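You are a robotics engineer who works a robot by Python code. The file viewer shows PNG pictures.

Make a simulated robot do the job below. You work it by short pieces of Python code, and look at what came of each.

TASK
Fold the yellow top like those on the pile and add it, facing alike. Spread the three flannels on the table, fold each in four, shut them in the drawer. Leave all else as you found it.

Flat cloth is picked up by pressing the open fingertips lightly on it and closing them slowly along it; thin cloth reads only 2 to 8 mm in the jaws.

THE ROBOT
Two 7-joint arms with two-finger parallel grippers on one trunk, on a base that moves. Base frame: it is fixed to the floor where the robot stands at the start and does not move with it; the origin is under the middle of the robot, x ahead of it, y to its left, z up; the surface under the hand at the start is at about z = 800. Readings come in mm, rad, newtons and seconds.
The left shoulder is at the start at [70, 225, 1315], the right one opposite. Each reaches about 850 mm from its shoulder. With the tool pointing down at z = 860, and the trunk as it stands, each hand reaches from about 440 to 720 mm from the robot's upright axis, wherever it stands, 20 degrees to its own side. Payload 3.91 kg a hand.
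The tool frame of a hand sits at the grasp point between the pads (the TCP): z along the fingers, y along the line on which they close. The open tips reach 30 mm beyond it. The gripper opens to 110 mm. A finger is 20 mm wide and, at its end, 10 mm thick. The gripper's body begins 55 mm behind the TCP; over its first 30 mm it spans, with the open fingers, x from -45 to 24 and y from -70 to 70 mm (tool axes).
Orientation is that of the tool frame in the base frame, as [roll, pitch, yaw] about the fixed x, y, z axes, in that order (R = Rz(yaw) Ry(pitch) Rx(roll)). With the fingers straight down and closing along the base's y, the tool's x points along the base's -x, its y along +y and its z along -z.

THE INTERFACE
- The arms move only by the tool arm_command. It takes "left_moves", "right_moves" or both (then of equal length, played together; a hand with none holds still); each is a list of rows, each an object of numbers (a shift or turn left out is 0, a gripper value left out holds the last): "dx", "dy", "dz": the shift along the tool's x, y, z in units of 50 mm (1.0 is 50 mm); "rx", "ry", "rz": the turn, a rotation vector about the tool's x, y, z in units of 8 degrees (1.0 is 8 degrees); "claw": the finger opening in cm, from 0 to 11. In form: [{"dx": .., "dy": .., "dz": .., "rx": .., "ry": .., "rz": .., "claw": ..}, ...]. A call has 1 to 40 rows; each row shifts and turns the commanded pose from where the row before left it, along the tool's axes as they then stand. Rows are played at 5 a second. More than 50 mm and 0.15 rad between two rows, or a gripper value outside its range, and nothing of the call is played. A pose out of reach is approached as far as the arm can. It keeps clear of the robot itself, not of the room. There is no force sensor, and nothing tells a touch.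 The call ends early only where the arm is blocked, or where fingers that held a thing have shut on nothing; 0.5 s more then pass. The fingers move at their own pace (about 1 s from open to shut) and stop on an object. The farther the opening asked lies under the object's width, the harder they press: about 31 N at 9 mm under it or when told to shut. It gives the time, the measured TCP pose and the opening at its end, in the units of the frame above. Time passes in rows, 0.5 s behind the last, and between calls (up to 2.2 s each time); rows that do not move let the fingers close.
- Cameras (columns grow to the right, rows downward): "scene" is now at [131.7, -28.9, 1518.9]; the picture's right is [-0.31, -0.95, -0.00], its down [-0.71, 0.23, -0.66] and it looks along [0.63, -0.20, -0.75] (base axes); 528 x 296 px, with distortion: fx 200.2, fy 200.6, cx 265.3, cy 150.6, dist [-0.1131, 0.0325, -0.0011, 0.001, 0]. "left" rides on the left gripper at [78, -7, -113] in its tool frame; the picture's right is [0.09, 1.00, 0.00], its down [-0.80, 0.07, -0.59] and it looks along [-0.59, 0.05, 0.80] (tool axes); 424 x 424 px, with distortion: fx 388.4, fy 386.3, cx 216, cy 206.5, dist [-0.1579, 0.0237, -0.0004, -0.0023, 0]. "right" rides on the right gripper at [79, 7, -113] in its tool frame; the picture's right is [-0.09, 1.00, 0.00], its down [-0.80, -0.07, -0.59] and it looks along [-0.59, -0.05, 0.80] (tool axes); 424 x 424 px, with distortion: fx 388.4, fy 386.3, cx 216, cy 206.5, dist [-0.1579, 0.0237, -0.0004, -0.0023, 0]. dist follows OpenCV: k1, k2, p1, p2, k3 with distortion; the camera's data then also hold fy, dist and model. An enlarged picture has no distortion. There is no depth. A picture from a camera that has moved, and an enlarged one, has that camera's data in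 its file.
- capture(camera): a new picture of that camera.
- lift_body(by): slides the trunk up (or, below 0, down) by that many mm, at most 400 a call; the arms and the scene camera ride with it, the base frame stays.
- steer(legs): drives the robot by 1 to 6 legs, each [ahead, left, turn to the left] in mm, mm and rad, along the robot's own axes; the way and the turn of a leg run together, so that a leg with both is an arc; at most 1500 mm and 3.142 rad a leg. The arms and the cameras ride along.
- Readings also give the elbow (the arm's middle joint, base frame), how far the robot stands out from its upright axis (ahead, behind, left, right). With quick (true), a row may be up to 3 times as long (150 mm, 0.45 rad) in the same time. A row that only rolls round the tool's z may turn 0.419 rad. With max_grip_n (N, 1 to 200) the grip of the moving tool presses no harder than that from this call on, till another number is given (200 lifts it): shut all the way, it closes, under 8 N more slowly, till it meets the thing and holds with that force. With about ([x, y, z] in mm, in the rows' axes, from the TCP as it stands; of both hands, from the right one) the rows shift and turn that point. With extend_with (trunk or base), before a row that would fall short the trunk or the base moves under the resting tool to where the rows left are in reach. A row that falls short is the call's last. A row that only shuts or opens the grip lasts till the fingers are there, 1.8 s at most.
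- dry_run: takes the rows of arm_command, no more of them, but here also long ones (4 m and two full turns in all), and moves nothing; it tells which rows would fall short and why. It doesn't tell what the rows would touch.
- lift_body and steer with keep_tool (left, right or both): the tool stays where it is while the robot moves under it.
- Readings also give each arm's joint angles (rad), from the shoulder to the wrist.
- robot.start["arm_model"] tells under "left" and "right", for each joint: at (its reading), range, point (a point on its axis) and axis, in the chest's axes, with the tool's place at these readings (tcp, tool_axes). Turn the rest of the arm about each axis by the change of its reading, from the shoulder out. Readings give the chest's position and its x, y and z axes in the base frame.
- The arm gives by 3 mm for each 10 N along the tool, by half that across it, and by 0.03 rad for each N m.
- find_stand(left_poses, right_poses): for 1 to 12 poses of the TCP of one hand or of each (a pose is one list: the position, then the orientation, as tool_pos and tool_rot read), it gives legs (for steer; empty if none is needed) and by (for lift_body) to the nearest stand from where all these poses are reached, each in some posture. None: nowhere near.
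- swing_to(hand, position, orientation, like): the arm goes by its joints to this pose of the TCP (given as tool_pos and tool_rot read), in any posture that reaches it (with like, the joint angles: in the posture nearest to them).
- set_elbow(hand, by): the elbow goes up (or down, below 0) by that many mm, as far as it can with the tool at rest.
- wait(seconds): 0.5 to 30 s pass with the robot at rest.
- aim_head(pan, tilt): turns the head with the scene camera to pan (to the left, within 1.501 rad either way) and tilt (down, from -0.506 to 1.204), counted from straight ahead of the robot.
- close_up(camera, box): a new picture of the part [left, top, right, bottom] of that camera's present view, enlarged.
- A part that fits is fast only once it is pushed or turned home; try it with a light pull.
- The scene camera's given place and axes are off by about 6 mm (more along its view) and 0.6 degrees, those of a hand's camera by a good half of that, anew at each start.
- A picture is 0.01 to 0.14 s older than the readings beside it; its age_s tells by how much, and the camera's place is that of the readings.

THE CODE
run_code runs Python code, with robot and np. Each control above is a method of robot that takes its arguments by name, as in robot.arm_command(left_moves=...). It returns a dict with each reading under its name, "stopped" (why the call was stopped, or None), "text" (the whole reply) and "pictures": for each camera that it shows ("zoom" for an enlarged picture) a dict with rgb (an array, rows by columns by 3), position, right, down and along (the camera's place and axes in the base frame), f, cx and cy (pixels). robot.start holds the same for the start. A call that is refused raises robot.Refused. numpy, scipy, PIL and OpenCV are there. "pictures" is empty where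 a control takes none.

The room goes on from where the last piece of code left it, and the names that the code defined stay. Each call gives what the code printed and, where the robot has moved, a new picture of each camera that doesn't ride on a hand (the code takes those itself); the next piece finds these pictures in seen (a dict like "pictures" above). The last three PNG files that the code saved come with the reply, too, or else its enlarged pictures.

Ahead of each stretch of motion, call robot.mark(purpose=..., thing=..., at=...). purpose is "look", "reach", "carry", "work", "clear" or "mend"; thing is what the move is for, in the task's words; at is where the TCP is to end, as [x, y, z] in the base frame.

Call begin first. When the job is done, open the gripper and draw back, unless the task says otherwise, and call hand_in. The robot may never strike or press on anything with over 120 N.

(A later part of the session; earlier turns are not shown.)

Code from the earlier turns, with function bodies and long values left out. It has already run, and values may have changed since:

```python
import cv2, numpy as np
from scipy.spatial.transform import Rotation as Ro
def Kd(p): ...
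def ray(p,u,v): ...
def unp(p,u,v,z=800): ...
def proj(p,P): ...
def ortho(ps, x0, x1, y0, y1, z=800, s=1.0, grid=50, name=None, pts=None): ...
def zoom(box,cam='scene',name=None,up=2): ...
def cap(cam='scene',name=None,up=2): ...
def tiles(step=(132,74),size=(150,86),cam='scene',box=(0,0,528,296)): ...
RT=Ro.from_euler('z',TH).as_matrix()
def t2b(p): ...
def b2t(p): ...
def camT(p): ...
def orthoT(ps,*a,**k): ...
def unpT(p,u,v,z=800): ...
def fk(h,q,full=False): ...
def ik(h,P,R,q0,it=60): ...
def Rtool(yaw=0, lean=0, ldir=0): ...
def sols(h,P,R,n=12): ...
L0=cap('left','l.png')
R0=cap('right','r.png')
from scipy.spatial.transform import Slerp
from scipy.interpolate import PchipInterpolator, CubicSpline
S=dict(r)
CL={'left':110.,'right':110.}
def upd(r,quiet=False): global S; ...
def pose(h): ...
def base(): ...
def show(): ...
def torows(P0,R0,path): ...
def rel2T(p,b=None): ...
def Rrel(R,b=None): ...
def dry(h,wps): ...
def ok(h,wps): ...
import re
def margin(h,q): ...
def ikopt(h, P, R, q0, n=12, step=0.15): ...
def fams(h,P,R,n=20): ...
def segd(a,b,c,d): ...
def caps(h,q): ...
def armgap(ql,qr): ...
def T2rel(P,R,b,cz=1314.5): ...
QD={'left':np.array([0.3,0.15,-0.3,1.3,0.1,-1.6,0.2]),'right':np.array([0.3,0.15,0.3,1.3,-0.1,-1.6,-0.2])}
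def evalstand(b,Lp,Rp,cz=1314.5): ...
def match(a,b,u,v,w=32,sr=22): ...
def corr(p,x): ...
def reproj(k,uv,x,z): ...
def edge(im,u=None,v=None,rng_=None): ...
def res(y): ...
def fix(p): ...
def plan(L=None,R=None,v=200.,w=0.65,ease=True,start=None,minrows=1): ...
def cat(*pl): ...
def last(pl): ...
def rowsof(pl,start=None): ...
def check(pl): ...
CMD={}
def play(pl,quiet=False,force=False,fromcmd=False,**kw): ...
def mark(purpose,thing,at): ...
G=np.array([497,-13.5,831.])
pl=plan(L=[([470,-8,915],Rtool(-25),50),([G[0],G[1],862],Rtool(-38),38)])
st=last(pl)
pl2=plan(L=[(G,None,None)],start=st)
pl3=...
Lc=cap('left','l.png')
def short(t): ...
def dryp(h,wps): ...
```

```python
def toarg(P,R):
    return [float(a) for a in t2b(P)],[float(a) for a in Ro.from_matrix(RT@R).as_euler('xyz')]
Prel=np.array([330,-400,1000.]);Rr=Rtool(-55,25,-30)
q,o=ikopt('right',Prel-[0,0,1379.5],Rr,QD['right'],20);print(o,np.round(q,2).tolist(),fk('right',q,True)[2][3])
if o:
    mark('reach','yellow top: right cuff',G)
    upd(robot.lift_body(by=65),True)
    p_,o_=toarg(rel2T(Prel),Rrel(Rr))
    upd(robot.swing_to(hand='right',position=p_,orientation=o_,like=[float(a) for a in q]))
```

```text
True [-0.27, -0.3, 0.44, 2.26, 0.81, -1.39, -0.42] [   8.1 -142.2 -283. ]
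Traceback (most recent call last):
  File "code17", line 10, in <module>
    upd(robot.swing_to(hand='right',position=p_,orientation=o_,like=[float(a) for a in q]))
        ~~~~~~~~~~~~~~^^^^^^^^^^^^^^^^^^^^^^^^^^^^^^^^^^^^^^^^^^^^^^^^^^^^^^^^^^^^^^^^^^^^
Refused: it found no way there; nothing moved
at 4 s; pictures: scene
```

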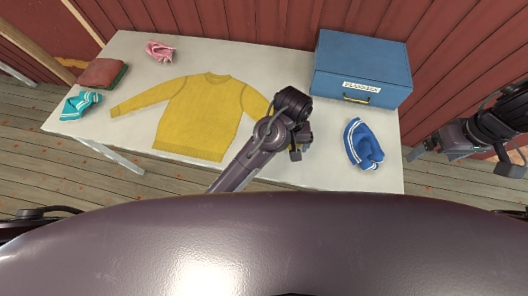

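```python
show()
import copy
AM=copy.deepcopy(robot.start['arm_model'])
for h in AM: AM[h]['range'][1][0]=-0.1
def track(h,path,b,q0,cz=1379.5,n=2):
    q=np.array(q0,float);out=[]
    for P,R in path:
        q,o=ikopt(h,*T2rel(P,R,b,cz),q,n,0.1)
        out.append(q if o else None)
        if not o: break
    return out
def dense(wps,k=4):
    ps=np.array([w[0] for w in wps],float);rs=Ro.from_matrix(np.array([w[1] for w in wps]));T=np.arange(len(wps));ts=np.linspace(0,T[-1],k*T[-1]+1)
    return list(zip(PchipInterpolator(T,ps)(ts),Slerp(T,rs)(ts).as_matrix()))
for b in([125,215,33],[40,270,30]):
  for fl in(0,180):
    wps=[([480,-30,980],Rtool(-38+fl)),(G,Rtool(-38+fl)),([520,30,910],Rtool(-30+fl)),([570,225,1030],Rtool(6+fl,15,30)),([480,420,920],Rtool(42+fl)),([440,470,845],Rtool(51+fl))]
    for q0 in fams('right',*T2rel(*wps[0],b,1379.5),16):
        tr=track('right',dense(wps),b,q0)
        print(b,fl,'FAIL at %d'%len(tr) if tr[-1] is None else 'min margin %.2f'%min(margin('right',q) for q in tr))
        for q in tr[::4]:
            if q is not None: print('      ',np.round(q,2).tolist())
```

```text
t 4.4 stopped None base(T) [ 1.8  0.5 12.6] chest z 1379.1 out [420.0, 260.0, 280.0, 570.0]
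  left P [ 374.7   29.4 1029.5] z-axis [-0.0, 0.0, -1.0] open 110.0 q [0.16, -0.09, -0.78, 1.83, 0.11, -2.01, 0.68] elb [  87.3  207.7 1088.1]
  right P [ 377.3 -346.8 1137.7] z-axis [-0.0, 0.0, -1.0] open 110.0 q [0.34, 2.12, -0.57, 2.3, -1.09, 0.26, 2.12] elb [ 141.  -467.6 1524. ]
[125, 215, 33] 0 FAIL at 3
       [-0.68, -0.0, 0.44, 2.32, 1.18, -1.87, -0.29]
[125, 215, 33] 0 FAIL at 9
       [1.26, 2.04, -2.02, 2.34, -0.92, -0.36, 2.94]
       [0.52, 1.48, -1.69, 1.9, -0.43, -0.38, 2.99]
[125, 215, 33] 0 FAIL at 3
       [-0.62, 2.29, -0.78, 2.37, -0.03, -0.23, -2.98]
[125, 215, 33] 0 min margin 0.01
       [-1.11, 0.72, 0.79, 2.29, -1.46, -0.56, 2.78]
       [-0.82, 0.68, 0.27, 1.84, -0.97, -0.73, 2.35]
       [-0.79, 1.05, 0.23, 2.06, -1.17, -0.6, 2.77]
       [0.83, 1.14, -1.11, 2.22, -1.41, -0.59, 2.98]
       [1.27, 0.26, -1.85, 1.5, -1.2, -0.26, 2.65]
       [0.92, 0.04, -1.58, 1.08, -1.2, -0.54, 2.2]
[125, 215, 33] 180 min margin 0.08
       [0.39, 1.98, -1.39, 2.36, -0.58, -0.28, -0.07]
       [0.14, 1.48, -1.29, 1.9, -0.46, -0.39, -0.17]
       [0.24, 1.58, -1.13, 2.11, -0.75, -0.39, -0.12]
       [0.99, 1.16, -1.29, 2.22, -1.35, -0.56, -0.14]
       [1.36, 0.23, -1.97, 1.52, -1.12, -0.18, -0.44]
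       [0.99, 0.03, -1.7, 1.1, -1.16, -0.44, -0.87]
[125, 215, 33] 180 FAIL at 11
       [2.51, 0.84, 2.36, 2.37, -0.02, -0.23, 0.17]
       [2.8, 1.7, 2.38, 1.89, -0.5, -0.4, -0.22]
       [2.9, 1.55, 2.49, 2.11, -0.75, -0.39, -0.11]
[125, 215, 33] 180 min margin 0.02
       [-1.13, 0.74, 0.79, 2.29, -1.44, -0.55, -0.35]
       [-0.86, 0.9, 0.14, 1.86, -0.86, -0.62, -0.63]
       [-0.86, 1.24, 0.17, 2.08, -1.02, -0.52, -0.28]
       [0.83, 1.14, -1.11, 2.22, -1.41, -0.59, -0.16]
       [1.34, 0.24, -1.94, 1.52, -1.14, -0.2, -0.45]
       [0.98, 0.04, -1.67, 1.1, -1.17, -0.46, -0.89]
[40, 270, 30] 0 min margin 0.13
       [1.16, 1.88, -1.78, 2.03, -0.97, -0.14, 2.85]
       [0.49, 1.44, -1.46, 1.62, -0.6, -0.16, 2.85]
       [0.08, 1.52, -0.78, 1.81, -0.89, -0.2, 2.81]
       [0.86, 1.24, -1.08, 1.99, -1.26, -0.43, 2.6]
       [1.29, 0.41, -1.84, 1.45, -1.16, -0.21, 2.39]
       [1.06, 0.18, -1.73, 1.12, -1.11, -0.34, 2.11]
[40, 270, 30] 0 FAIL at 4
       [-0.34, 0.09, 0.65, 2.04, 0.85, -1.94, -0.24]
[40, 270, 30] 0 min margin 0.04
       [-0.99, 0.99, 0.78, 1.97, -1.42, -0.39, 2.67]
       [-0.55, 1.09, -0.03, 1.57, -0.94, -0.4, 2.5]
       [-0.47, 1.38, -0.11, 1.79, -1.02, -0.29, 2.72]
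       [0.54, 1.15, -0.68, 1.98, -1.39, -0.52, 2.55]
       [1.19, 0.43, -1.69, 1.43, -1.24, -0.3, 2.33]
       [1.05, 0.18, -1.72, 1.12, -1.12, -0.35, 2.1]
[40, 270, 30] 0 FAIL at 3
       [-0.68, 2.35, -0.71, 2.08, -0.01, 0.07, -2.96]
[40, 270, 30] 180 min margin 0.26
       [0.3, 1.91, -1.14, 2.06, -0.7, -0.04, -0.17]
       [0.3, 1.44, -1.25, 1.62, -0.62, -0.17, -0.31]
       [0.5, 1.53, -1.22, 1.81, -0.87, -0.19, -0.32]
       [1.17, 1.27, -1.45, 2.01, -1.17, -0.38, -0.5]
       [1.38, 0.38, -1.98, 1.47, -1.08, -0.12, -0.69]
       [1.1, 0.17, -1.81, 1.13, -1.08, -0.29, -0.99]
[40, 270, 30] 180 FAIL at 12
       [1.94, 0.34, 2.3, 2.06, 0.66, -0.03, 0.52]
       [1.26, 0.11, 2.34, 1.59, 0.85, -0.32, 1.05]
       [1.63, 0.1, 2.4, 1.83, 0.75, -0.13, 0.77]
[40, 270, 30] 180 min margin 0.06
       [-1.02, 1.01, 0.78, 1.97, -1.41, -0.38, -0.46]
       [-0.46, 1.26, -0.28, 1.6, -0.81, -0.29, -0.51]
       [0.09, 1.52, -0.8, 1.81, -0.89, -0.2, -0.33]
       [0.93, 1.25, -1.17, 2.0, -1.24, -0.42, -0.53]
       [1.33, 0.4, -1.9, 1.46, -1.13, -0.17, -0.72]
       [1.09, 0.17, -1.79, 1.13, -1.09, -0.3, -1.0]
[40, 270, 30] 180 FAIL at 4
       [-0.38, 0.17, 0.58, 2.02, 1.04, -1.98, 2.82]
at 4 s; pictures: none, as the robot has not moved
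```

```python
def emul(b,wps,dz=0):
    out=[]
    for w in wps:
        p,r=T2rel(w[0],w[1],b,0);p[2]-=dz
        out.append((rel2T(p),Rrel(r),None))
    return out
def dre(b,L=None,R=None,dz=0,full=False):
    pl=plan(L=emul(b,L,dz) if L else None,R=emul(b,R,dz) if R else None,v=240,w=0.73,ease=False)
    n=len(next(iter(pl.values())));t=check(pl)
    return (t if full else short(t))+' (of %d)'%min(n,int(np.ceil(n/np.ceil(n/40))))
for b in([125,215,33],[100,230,32],[40,270,30]):
    wps=[([480,-30,960],Rtool(142)),(G,Rtool(142)),([520,30,910],Rtool(150)),([560,225,1030],Rtool(186,10,30)),([480,420,920],Rtool(222)),([440,470,845],Rtool(231))]
    print(b,dre(b,R=wps))
    w2=wps+[([460,440,930],Rtool(220)),([720,270,900],Rtool(180,15,0)),([735,264,830],Rtool(180,15,0)),([735,330,900],Rtool(180,15,0)),([735,398,845],Rtool(180,15,0))]
    print(b,dre(b,R=w2))
    for yw in(0,180):
        wl=[([400,330,950],Rtool(yw*0.5+30)),([385,279,900],Rtool(yw)),([385,279,830],Rtool(yw)),([385,330,885],Rtool(yw)),([385,383,845],Rtool(yw))]
        print('   left near',yw,dre(b,L=wl))
```

```text
[125, 215, 33] r33 meets the other arm/17.0 (of 39)
[125, 215, 33] r17 meets the other arm/62.0 (of 29)
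   left near 0 ok (of 13)
   left near 180 ok (of 28)
[100, 230, 32] r34 meets the other arm/41.0 (of 39)
[100, 230, 32] r17 meets the other arm/42.0 (of 29)
   left near 0 ok (of 13)
   left near 180 r24 meets body/43.0 (of 28)
[40, 270, 30] r37 meets the other arm/9.0 (of 39)
[40, 270, 30] r19 meets the other arm/38.0 (of 29)
   left near 0 r2 meets body/16.0 (of 13)
   left near 180 r11 meets body/3.0 (of 29)
at 4 s; pictures: scene
```

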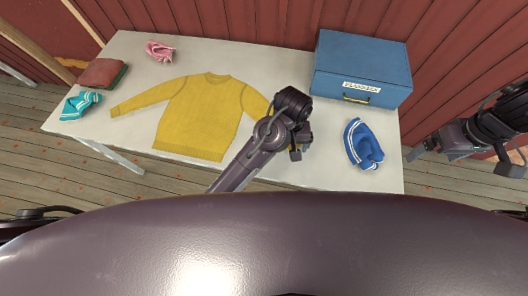

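```python
def leg(b0,b1):
    th=np.radians(b1[2]-b0[2]);d=Ro.from_euler('z',-b0[2],degrees=True).as_matrix()[:2,:2]@(np.array(b1[:2],float)-b0[:2])
    if abs(th)>1e-4:
        A=np.array([[np.sin(th),-(1-np.cos(th))],[1-np.cos(th),np.sin(th)]])/th;d=np.linalg.solve(A,d)
    return [float(d[0]),float(d[1]),float(th)]
def drive(*bs,**kw):
    b=base();legs=[]
    for x in bs: legs.append(leg(b,np.array(x,float)));b=np.array(x,float)
    t0=S['t'];r=robot.steer(legs=legs,**kw);upd(r);print('  took %.1f'%(S['t']-t0),np.round(legs,2).tolist());return r
mark('reach','yellow top: right cuff',G)
r=drive([120,220,33])
print(r['text'][:300])
upd(robot.aim_head(pan=-0.2,tilt=0.95),True)
def look(u0=300,u1=1000,v0=-100,v1=950,z=803,s=1.4,name='o.png',grid=50,pts=None,zm=None):
    """standing head-camera pictures of a table region -> top view"""
    p=cap('scene');uu,vv=np.meshgrid(np.linspace(u0,u1,15),np.linspace(v0,v1,15))
    uv=proj(camT(fix(p)),np.stack([uu,vv,np.full_like(uu,z)],-1)).reshape(-1,2);uv=uv[uv[:,0]>-1e3]
    a=np.clip(uv.min(0)-4,[0,0],[528,296]);b_=np.clip(uv.max(0)+4,[0,0],[528,296])
    w=zm or (150 if s<2 else 100);h=w*0.56;ts=[]
    nx=max(1,int(np.ceil((b_[0]-a[0])/(w*0.82))));ny=max(1,int(np.ceil((b_[1]-a[1])/(h*0.8))))
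    for j in range(ny):
        for i in range(nx):
            cx=a[0]+(i+.5)*(b_[0]-a[0])/nx;cy=a[1]+(j+.5)*(b_[1]-a[1])/ny
            x0=np.clip(cx-w/2,0,528-w);y0=np.clip(cy-h/2,0,296-h);t=zoom([x0,y0,x0+w,y0+h]);t['rgb']=t['rgb'][2:-2,2:-2];t['cx']-=2;t['cy']-=2;ts.append(t)
    ps=[fix(x) for x in [p]+ts]
    orthoT(ps,u0,u1,v0,v1,z=z,s=s,name=name,grid=grid,pts=pts);return ps
V3=look(300,1100,-300,1250,s=1.0)
```

```text
t 6.8 stopped None base(T) [119.1 215.5  32.2] chest z 1379.1 out [420.0, 260.0, 280.0, 560.0]
  left P [ 464.1  367.5 1030.1] z-axis [-0.0, 0.0, -1.0] open 110.0 q [0.16, -0.09, -0.78, 1.83, 0.11, -2.01, 0.68] elb [ 133.4  440.  1088. ]
  right P [ 591.7   14.  1138.4] z-axis [-0.0, -0.0, -1.0] open 110.0 q [0.34, 2.12, -0.57, 2.3, -1.09, 0.26, 2.12] elb [ 408.2 -179.3 1524. ]
  took 2.4 [[195.02, 157.37, 0.36]]
t: 6.8
left_tool_pos: [532.3, 259.0, 1030.1]
left_tool_rot: [3.14, -0.002, -2.803]
left_opening: 110.0
left_joint angles: [0.155, -0.089, -0.778, 1.833, 0.108, -2.007, 0.682]
left_elbow: [225.0, 401.0, 1088.0]
right_tool_pos: [580.8, -113.7, 1138.4]
right_tool_rot: [3.14, -0.003, -2.801]
right_openi
at 8 s; pictures: scene, o.png
```

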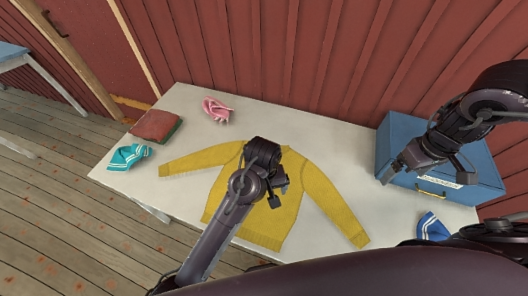

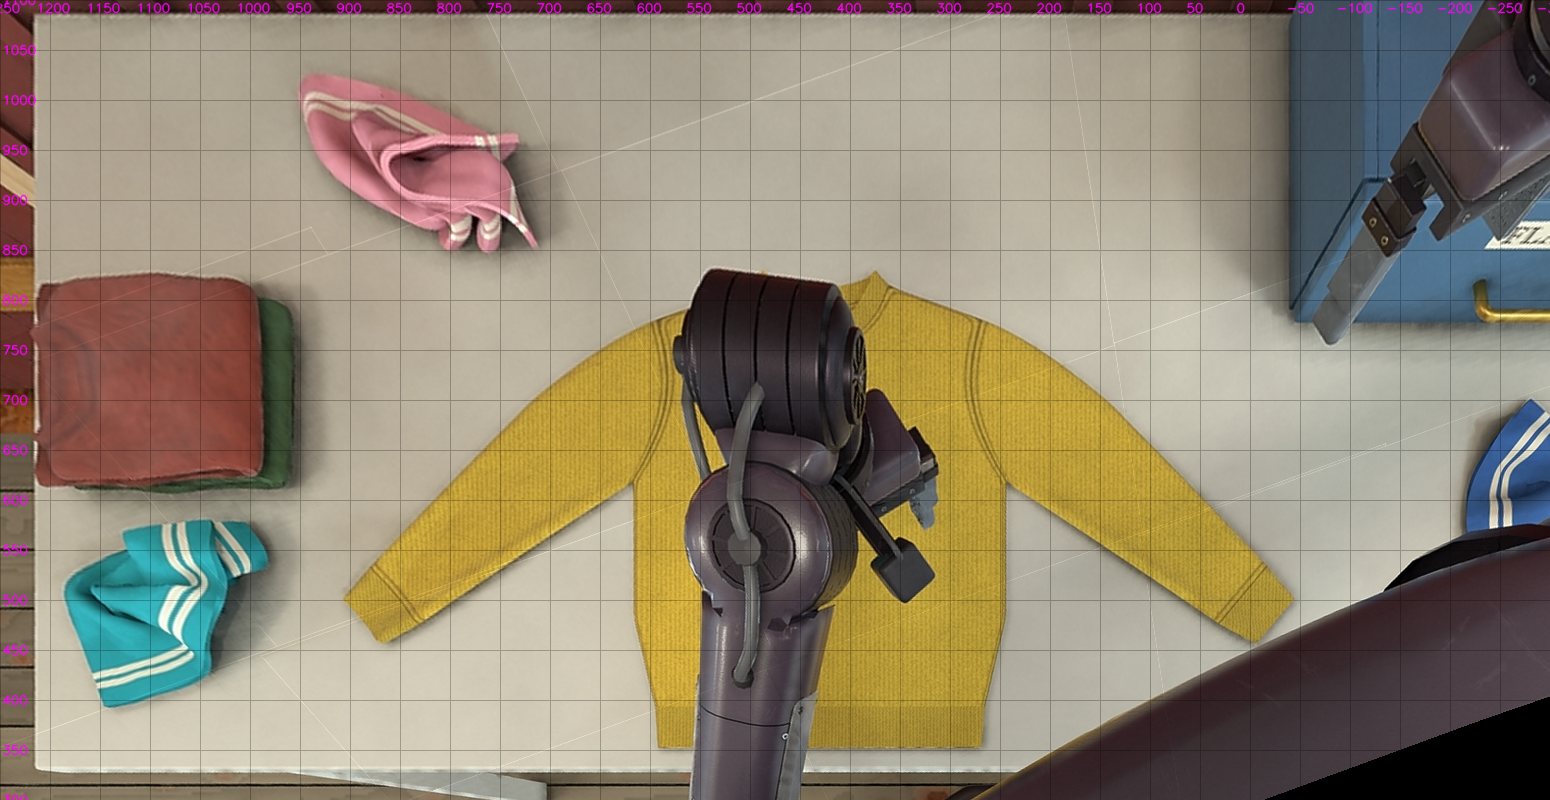

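```python
G=np.array([495,-12,831.])
PK=rel2T([320,210,925])
pl=plan(L=[(rel2T([350,60,960]),Rrel(Rtool(20)),70),(PK,Rrel(Rtool(45)),38),(PK,None,None)],
        R=[([530,-5,1020],Rtool(90),70),([G[0],G[1],910],Rtool(138),40),([G[0],G[1],862],Rtool(142),38)])
st=last(pl)
pl3=plan(R=[(G,None,None),([520,30,910],Rtool(150),0),([560,225,1030],Rtool(186,10,30),0),([480,420,920],Rtool(222),0),([440,470,845],Rtool(231),0)],L=[(None,None,None)]*5,start=st)
t=check(cat(pl,pl3));print(t)
if 'every row' in t:
    mark('reach','yellow top: right cuff',G)
    r=play(pl)
    Rc=cap('right','r.png')
    orthoT(Rc,420,600,-110,90,z=803,s=4,grid=10,name='o.png',pts=[G])
```

```text
every row is in reach
t 12.5 stopped None base(T) [119.  215.4  32.1] chest z 1379.1 out [370.0, 260.0, 310.0, 590.0]
  left P [277.3 563.8 925.5] z-axis [0.0, 0.0, -1.0] open 38.2 q [-0.44, 0.12, -0.16, 2.12, 0.39, -1.67, 0.6] elb [ -47.1  413.5 1100. ]
  right P [493.8 -11.6 863.2] z-axis [0.0, 0.0, -1.0] open 37.1 q [-0.1, 1.56, -1.0, 2.02, -0.52, -0.41, -0.14] elb [ 464.7 -189.4 1357. ]
  err {'left': array([-1.3,  0.6,  0.5]), 'right': array([-1.2,  0.4,  1.2])} rows 17
at 13 s; pictures: scene, r.png, o.png
```

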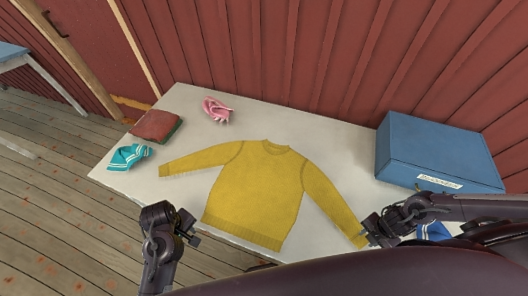

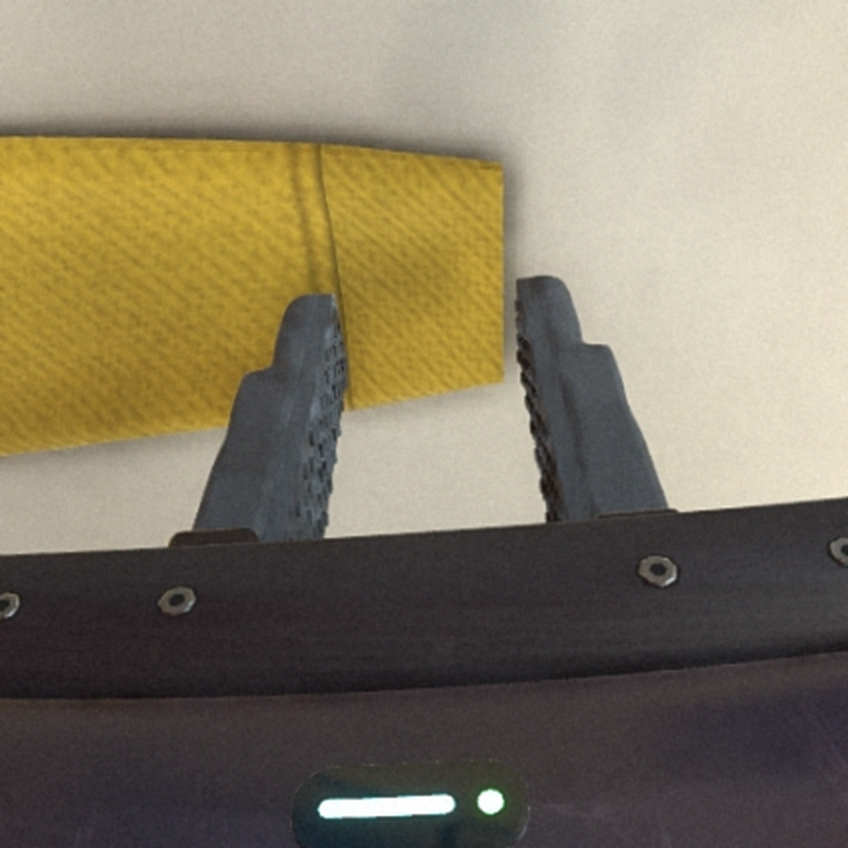

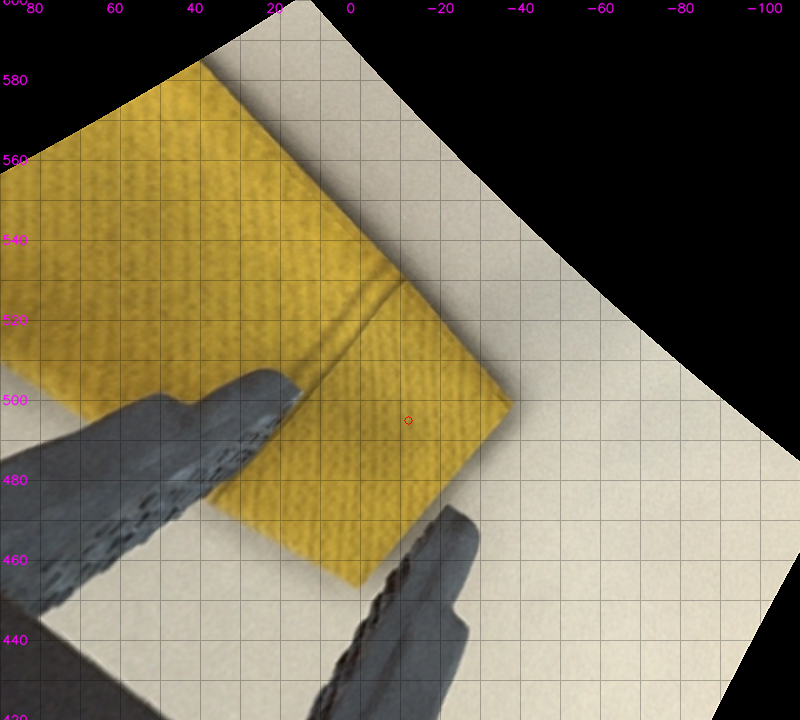

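```python
def tooldata(p,h,st):
    P=np.array(st[h+'_tool_pos']);R=Ro.from_euler('xyz',st[h+'_tool_rot']).as_matrix()
    q=dict(p);q['position']=R.T@(np.array(p['position'])-P)
    for k in('right','down','along'): q[k]=R.T@np.array(p[k])
    return q
Lc=cap('left','l.png')
for nm,p,h,st,op,pix in(('R0',R0,'right',robot.start,110,[(171,309),(686,266)]),('Rc',Rc,'right',S,37.1,[(333,294),(517,278)]),('L0',L0,'left',robot.start,110,[(142,250),(669,293)])):
    q=tooldata(p,h,st)
    print(nm,[unp(q,a/2-.25,b/2-.25,30) for a,b in pix],q['position'])
zz=zoom([120,110,320,310],'right','z1.png',2)
zz2=zoom([120,110,320,310],'left','z2.png',2)
```

```text
R0 [array([  6.3, -56.1,  30. ]), array([ 6.6, 51.9, 30. ])] [  79.2    6.  -113.1]
Rc [array([  5.8, -19.6,  30. ]), array([ 6.1, 18.4, 30. ])] [  78.5    7.7 -113.2]
L0 [array([  9.9, -59.6,  30. ]), array([ 9.1, 48.5, 30. ])] [  78.5   -7.  -112.1]
at 13 s; pictures: l.png, z1.png, z2.png
```

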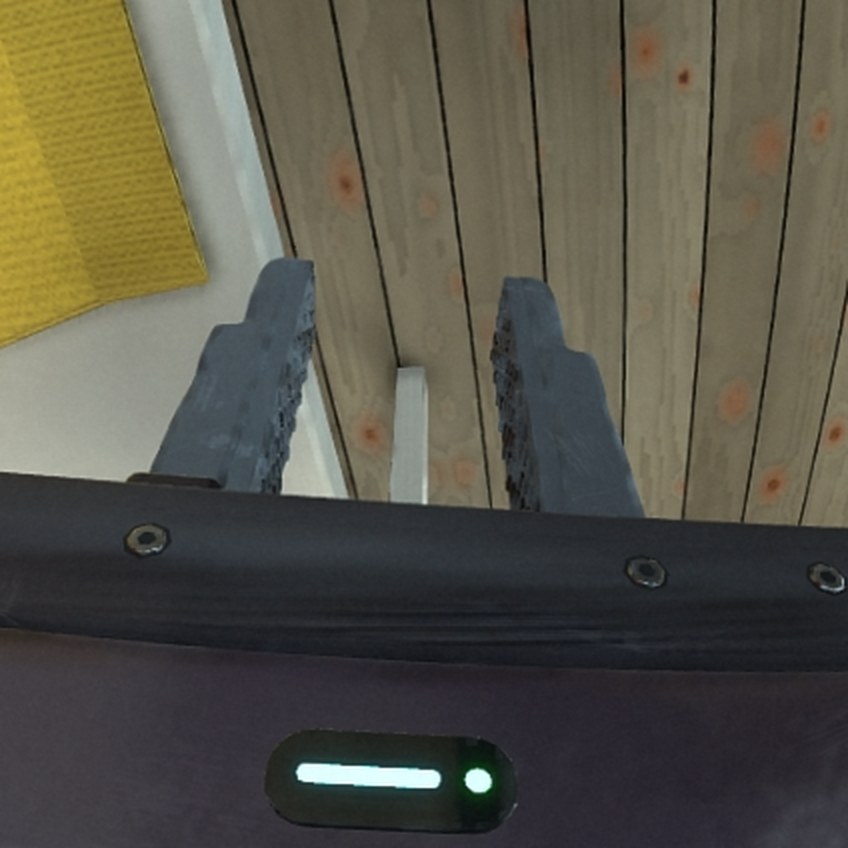

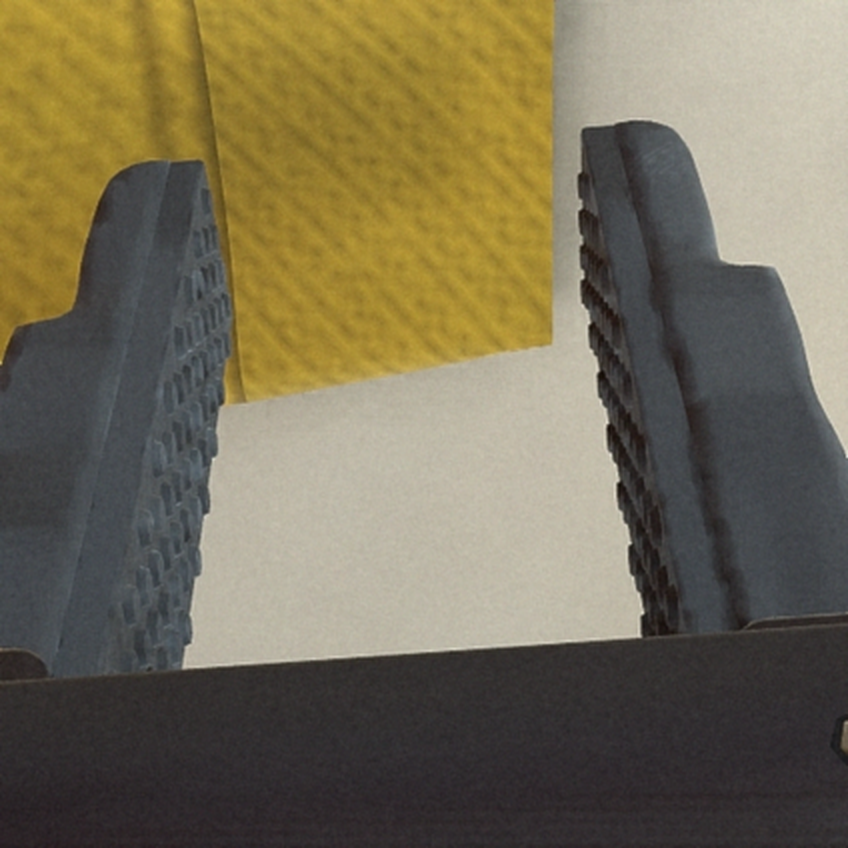

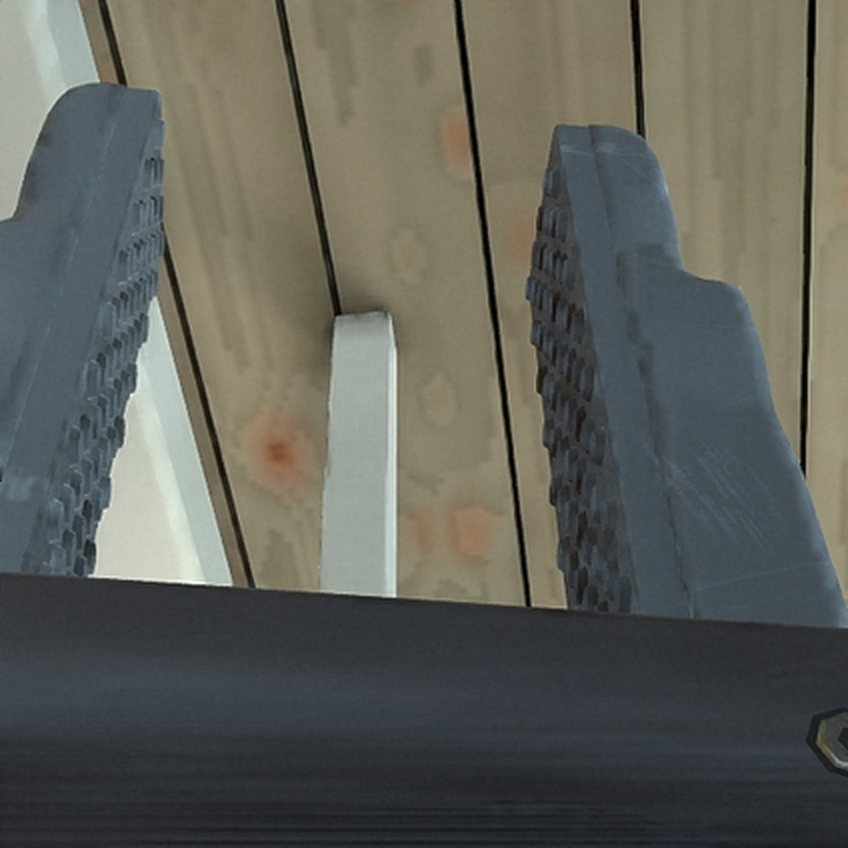

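```python
HC={'right':np.array([2.5,1.3,0]),'left':np.array([-1,5.5,0])}
def hcap(h,name=None):
    p=cap(h,name);R=Ro.from_euler('xyz',S[h+'_tool_rot']).as_matrix();q=dict(p);q['position']=np.array(p['position'])+R@HC[h];return q
G=np.array([491,-6.5,828.])
pl=plan(R=[([G[0],G[1],842],Rtool(141),None),(G,None,None)],v=60)
r=play(pl)
Rc=hcap('right','r.png')
```

```text
t 13.8 stopped None base(T) [119.  215.3  32.1] chest z 1379.4 out [370.0, 260.0, 310.0, 590.0]
  left P [276.4 564.1 925.2] z-axis [0.0, 0.0, -1.0] open 38.2 q [-0.44, 0.12, -0.16, 2.11, 0.39, -1.67, 0.6] elb [ -47.1  413.5 1101. ]
  right P [490.9  -5.5 832.3] z-axis [-0.01, -0.0, -1.0] open 37.1 q [-0.09, 1.44, -1.0, 1.91, -0.54, -0.43, -0.18] elb [ 459.1 -187.5 1322. ]
  err {'right': array([-0.1,  1. ,  4.3])} rows 5
at 14 s; pictures: scene, r.png
```

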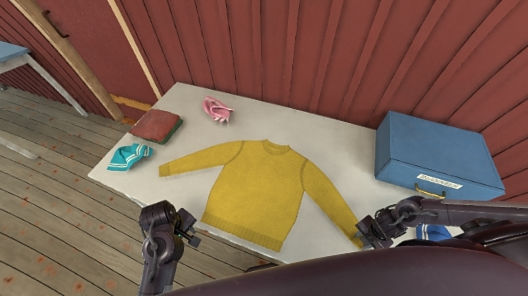

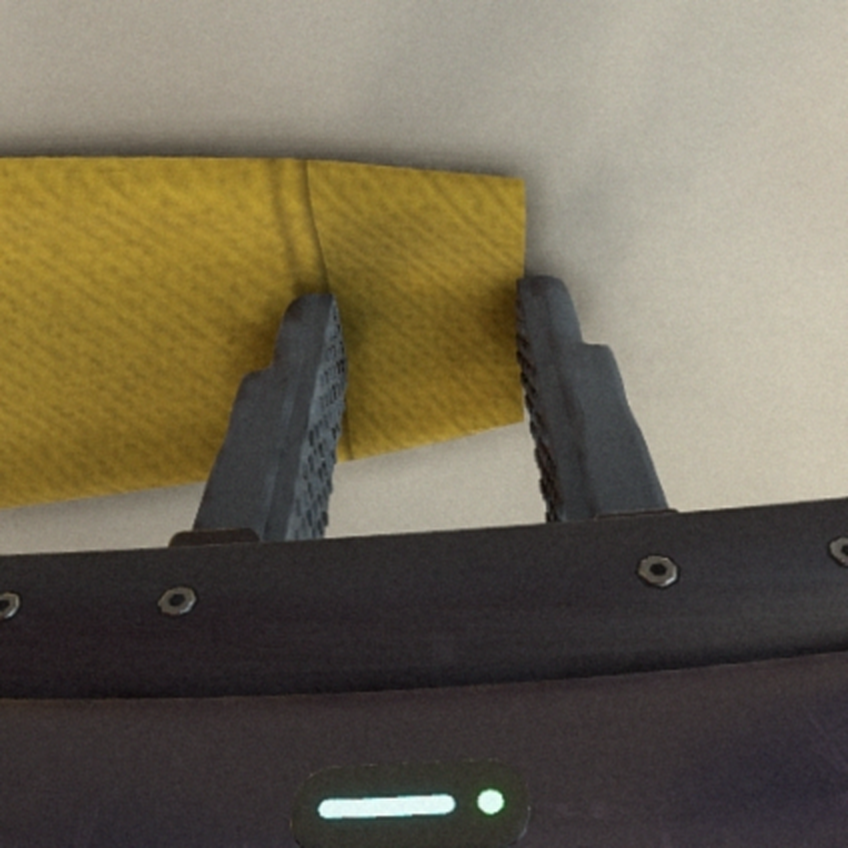

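```python
def pinch(hands,steps=(30,22,14,0),**kw):
    r=robot.arm_command(**{h+'_moves':[{'claw':c/10} for c in steps] for h in hands},**kw);upd(r)
    for h in hands: CL[h]=float(steps[-1])
    return r
r=pinch(['right'])
Rc=hcap('right','r.png')
```

```text
t 15.9 stopped stopped in row 3 (right hand): the held thing left the tool; the commanded pose is now the measured one base(T) [119.  215.4  32.1] chest z 1378.9 out [370.0, 260.0, 310.0, 590.0]
  left P [277.6 563.6 925.6] z-axis [0.0, 0.0, -1.0] open 38.2 q [-0.43, 0.12, -0.16, 2.12, 0.39, -1.67, 0.6] elb [ -47.1  413.5 1100. ]
  right P [491.6  -6.1 832.7] z-axis [-0.01, -0.0, -1.0] open 12.9 q [-0.09, 1.44, -1.0, 1.92, -0.53, -0.44, -0.17] elb [ 459.1 -187.5 1323. ]
at 16 s; pictures: scene, r.png
```

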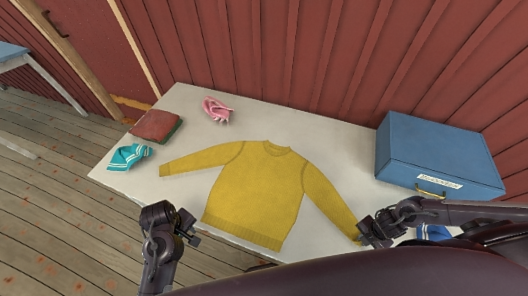

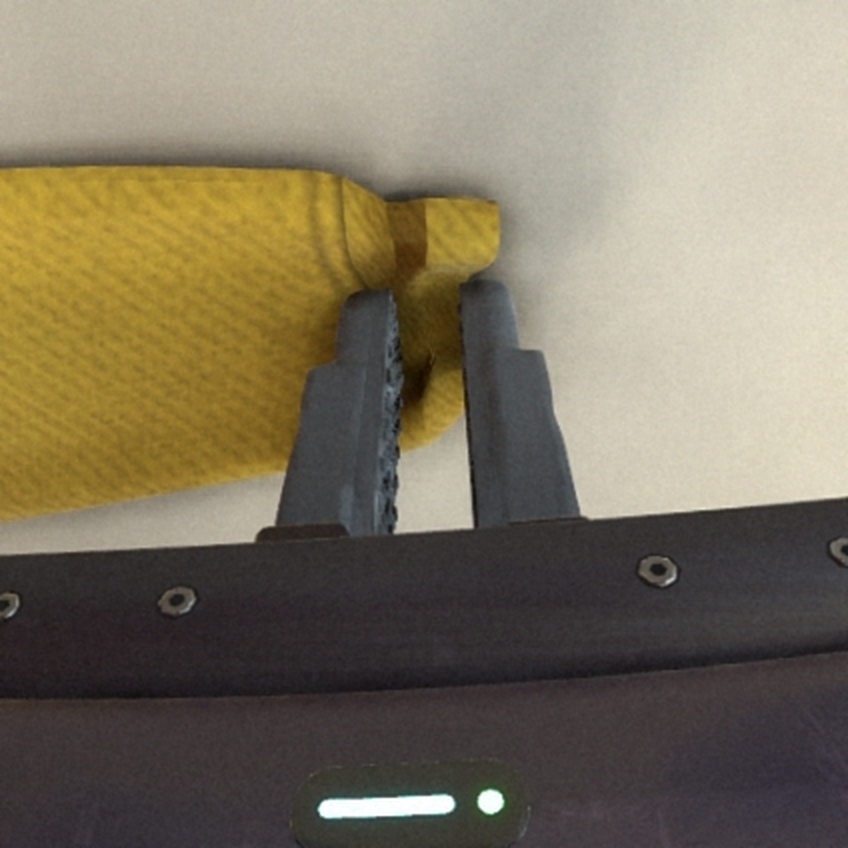

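```python
r=robot.arm_command(right_moves=[{'dz':0.03},{'claw':0}]);upd(r);CL['right']=0.
Rc=hcap('right','r.png')
```

```text
t 17.4 stopped None base(T) [119.  215.4  32.1] chest z 1379.1 out [370.0, 260.0, 310.0, 590.0]
  left P [277.2 563.8 925.5] z-axis [0.0, 0.0, -1.0] open 38.2 q [-0.43, 0.12, -0.16, 2.12, 0.39, -1.67, 0.6] elb [ -47.1  413.5 1100. ]
  right P [491.9  -5.5 832.6] z-axis [-0.01, -0.0, -1.0] open 2.0 q [-0.09, 1.44, -1.0, 1.92, -0.54, -0.43, -0.17] elb [ 459.1 -187.5 1323. ]
at 17 s; pictures: scene, r.png
```

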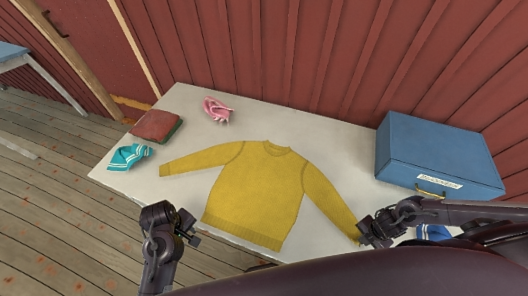

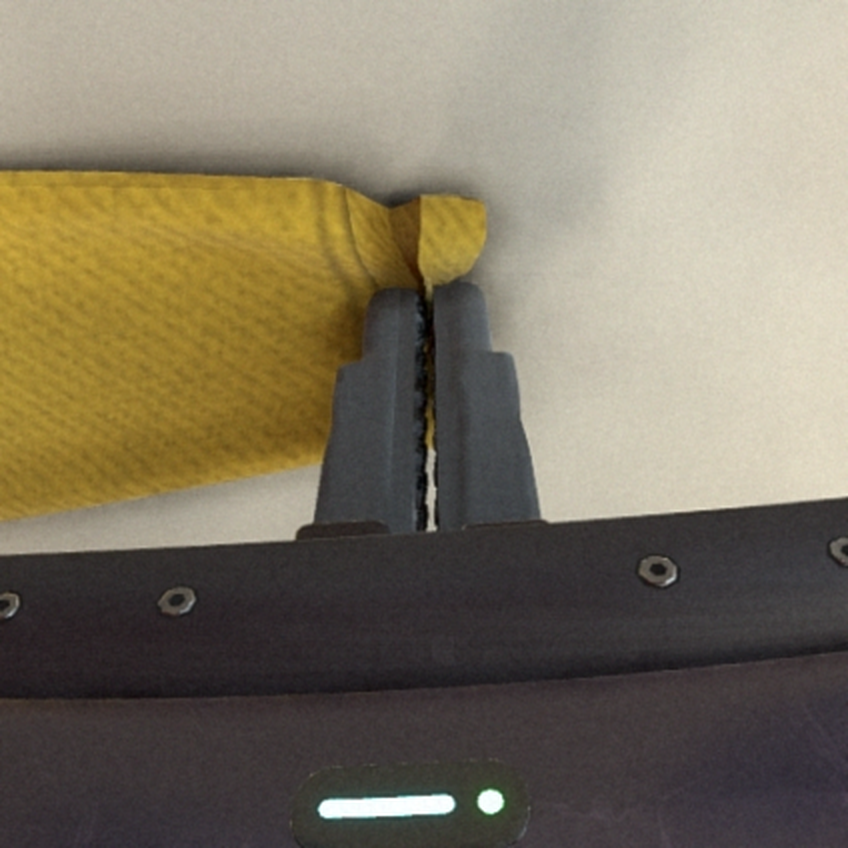

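```python
E=np.array([464,440,848.])
pl=plan(R=[([497,32,905],Rtool(150),None),([508,115,995],Rtool(166,5,30),None),([515,228,1030],Rtool(186,10,30),None),([495,345,985],Rtool(208,5,30),None),([474,418,900],Rtool(225),None),(E,Rtool(231),None)],v=180)
mark('work','yellow top: fold right sleeve in',E)
r=play(pl)
Rc=hcap('right','r.png')
V=look(300,900,100,800,s=1.6)
```

```text
t 21.9 stopped None base(T) [119.  215.3  32.1] chest z 1378.3 out [510.0, 260.0, 320.0, 300.0]
  left P [276.5 565.  925.1] z-axis [0.0, 0.0, -1.0] open 38.2 q [-0.44, 0.12, -0.17, 2.12, 0.39, -1.67, 0.6] elb [ -49.1  413.1 1100. ]
  right P [462.9 440.6 845.7] z-axis [0.01, 0.0, -1.0] open 2.0 q [1.18, 0.07, -1.97, 1.24, -1.04, -0.25, -0.72] elb [ 533.1  201.5 1255. ]
  err {'right': array([-1.1,  0.6, -2.3])} rows 19
at 22 s; pictures: scene, r.png, o.png
```

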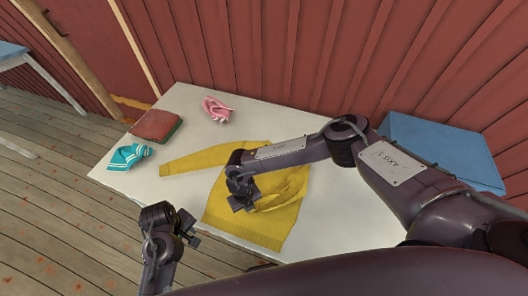

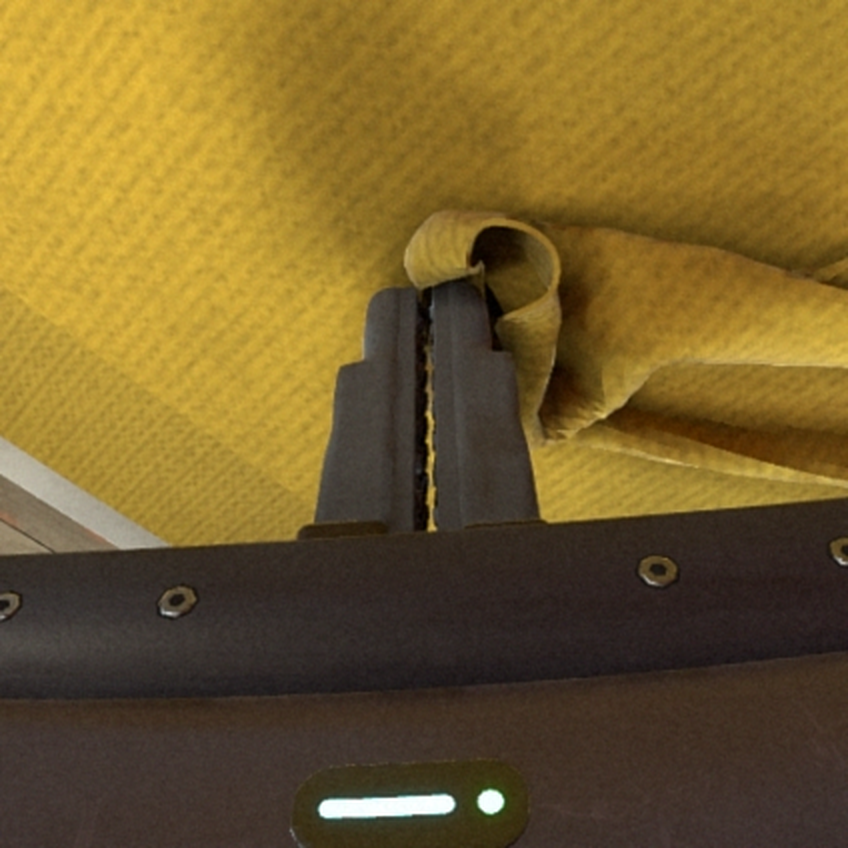

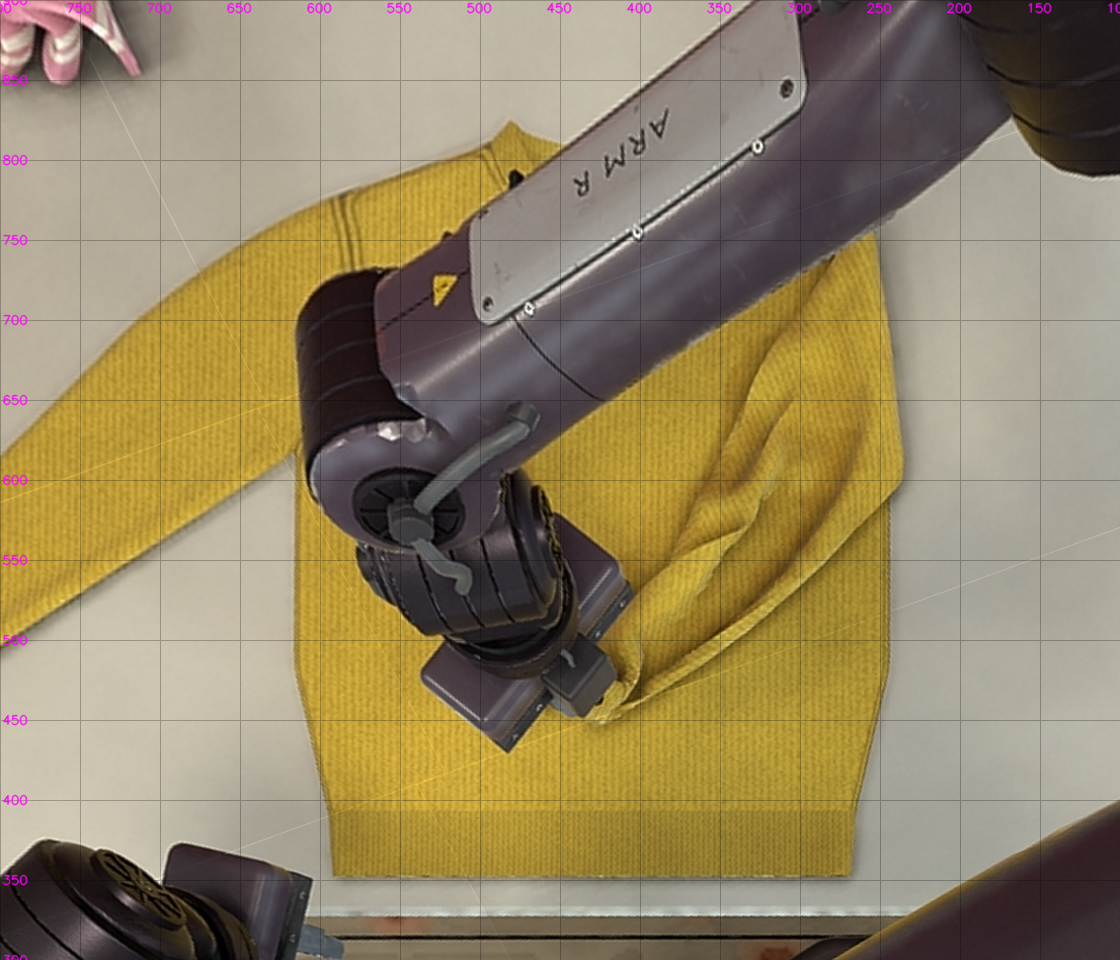

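```python
d=np.array([np.cos(np.radians(141)),np.sin(np.radians(141)),0])
p0=pose('right')[0]
mark('clear','yellow top: right cuff',p0+d*35+[0,0,60])
a=plan(R=[(p0+d*12+[0,0,-2],None,0)],v=50,ease=False)
b=plan(R=[(p0+d*16+[0,0,-2],None,28)],v=10,ease=False,start=last(a));b={'right':[(p,R,28.) for p,R,c in b['right']]}
c=plan(R=[(p0+d*36+[0,0,6],None,28),(p0+d*40+[0,0,60],None,28)],v=110,start=last(b))
r=play(cat(a,b,c))
mark('reach','yellow top: right shoulder and hem corner',[752,265,890])
pl=plan(R=[([560,370,930],Rtool(205,5,0),None),([715,275,915],Rtool(183,12,0),None),([742,268,892],Rtool(180,12,0),30)],
        L=[(None,None,None),([350,430,915],Rtool(35),None),([375,280,885],Rtool(0),28)])
r=play(pl)
Rc=hcap('right');Lc=hcap('left')
V=look(300,900,100,800,s=1.6)
orthoT(Rc,660,840,180,380,z=808,s=4,grid=10,name='r.png')
orthoT(Lc,310,490,180,380,z=803,s=4,grid=10,name='l.png')
```

```text
t 25.1 stopped None base(T) [119.  215.3  32.1] chest z 1378.3 out [500.0, 260.0, 320.0, 290.0]
  left P [276.6 565.1 925. ] z-axis [0.0, 0.0, -1.0] open 38.2 q [-0.44, 0.12, -0.17, 2.12, 0.39, -1.67, 0.6] elb [ -49.1  413.1 1100. ]
  right P [432.7 465.  905.4] z-axis [0.0, -0.0, -1.0] open 27.7 q [1.25, 0.03, -1.88, 1.35, -1.19, -0.25, -0.58] elb [ 533.6  218.  1277. ]
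  err {'right': array([ 0.9, -0.8, -0.3])} rows 10
t 29.3 stopped None base(T) [119.  215.3  32.1] chest z 1379.0 out [620.0, 260.0, 300.0, 470.0]
  left P [376.2 278.6 885.5] z-axis [-0.0, 0.0, -1.0] open 29.2 q [-0.04, 0.08, -1.04, 1.71, -0.01, -1.62, 0.5] elb [  54.2  446.1 1079. ]
  right P [742.2 267.1 892.1] z-axis [0.21, 0.0, -0.98] open 30.8 q [1.25, 0.67, -1.83, 1.23, -0.96, -0.28, -0.47] elb [ 586.8   37.2 1296. ]
  err {'left': array([ 1.2, -1.4,  0.5]), 'right': array([ 0.2, -0.9,  0.1])} rows 16
at 29 s; pictures: scene, o.png, r.png, l.png
```

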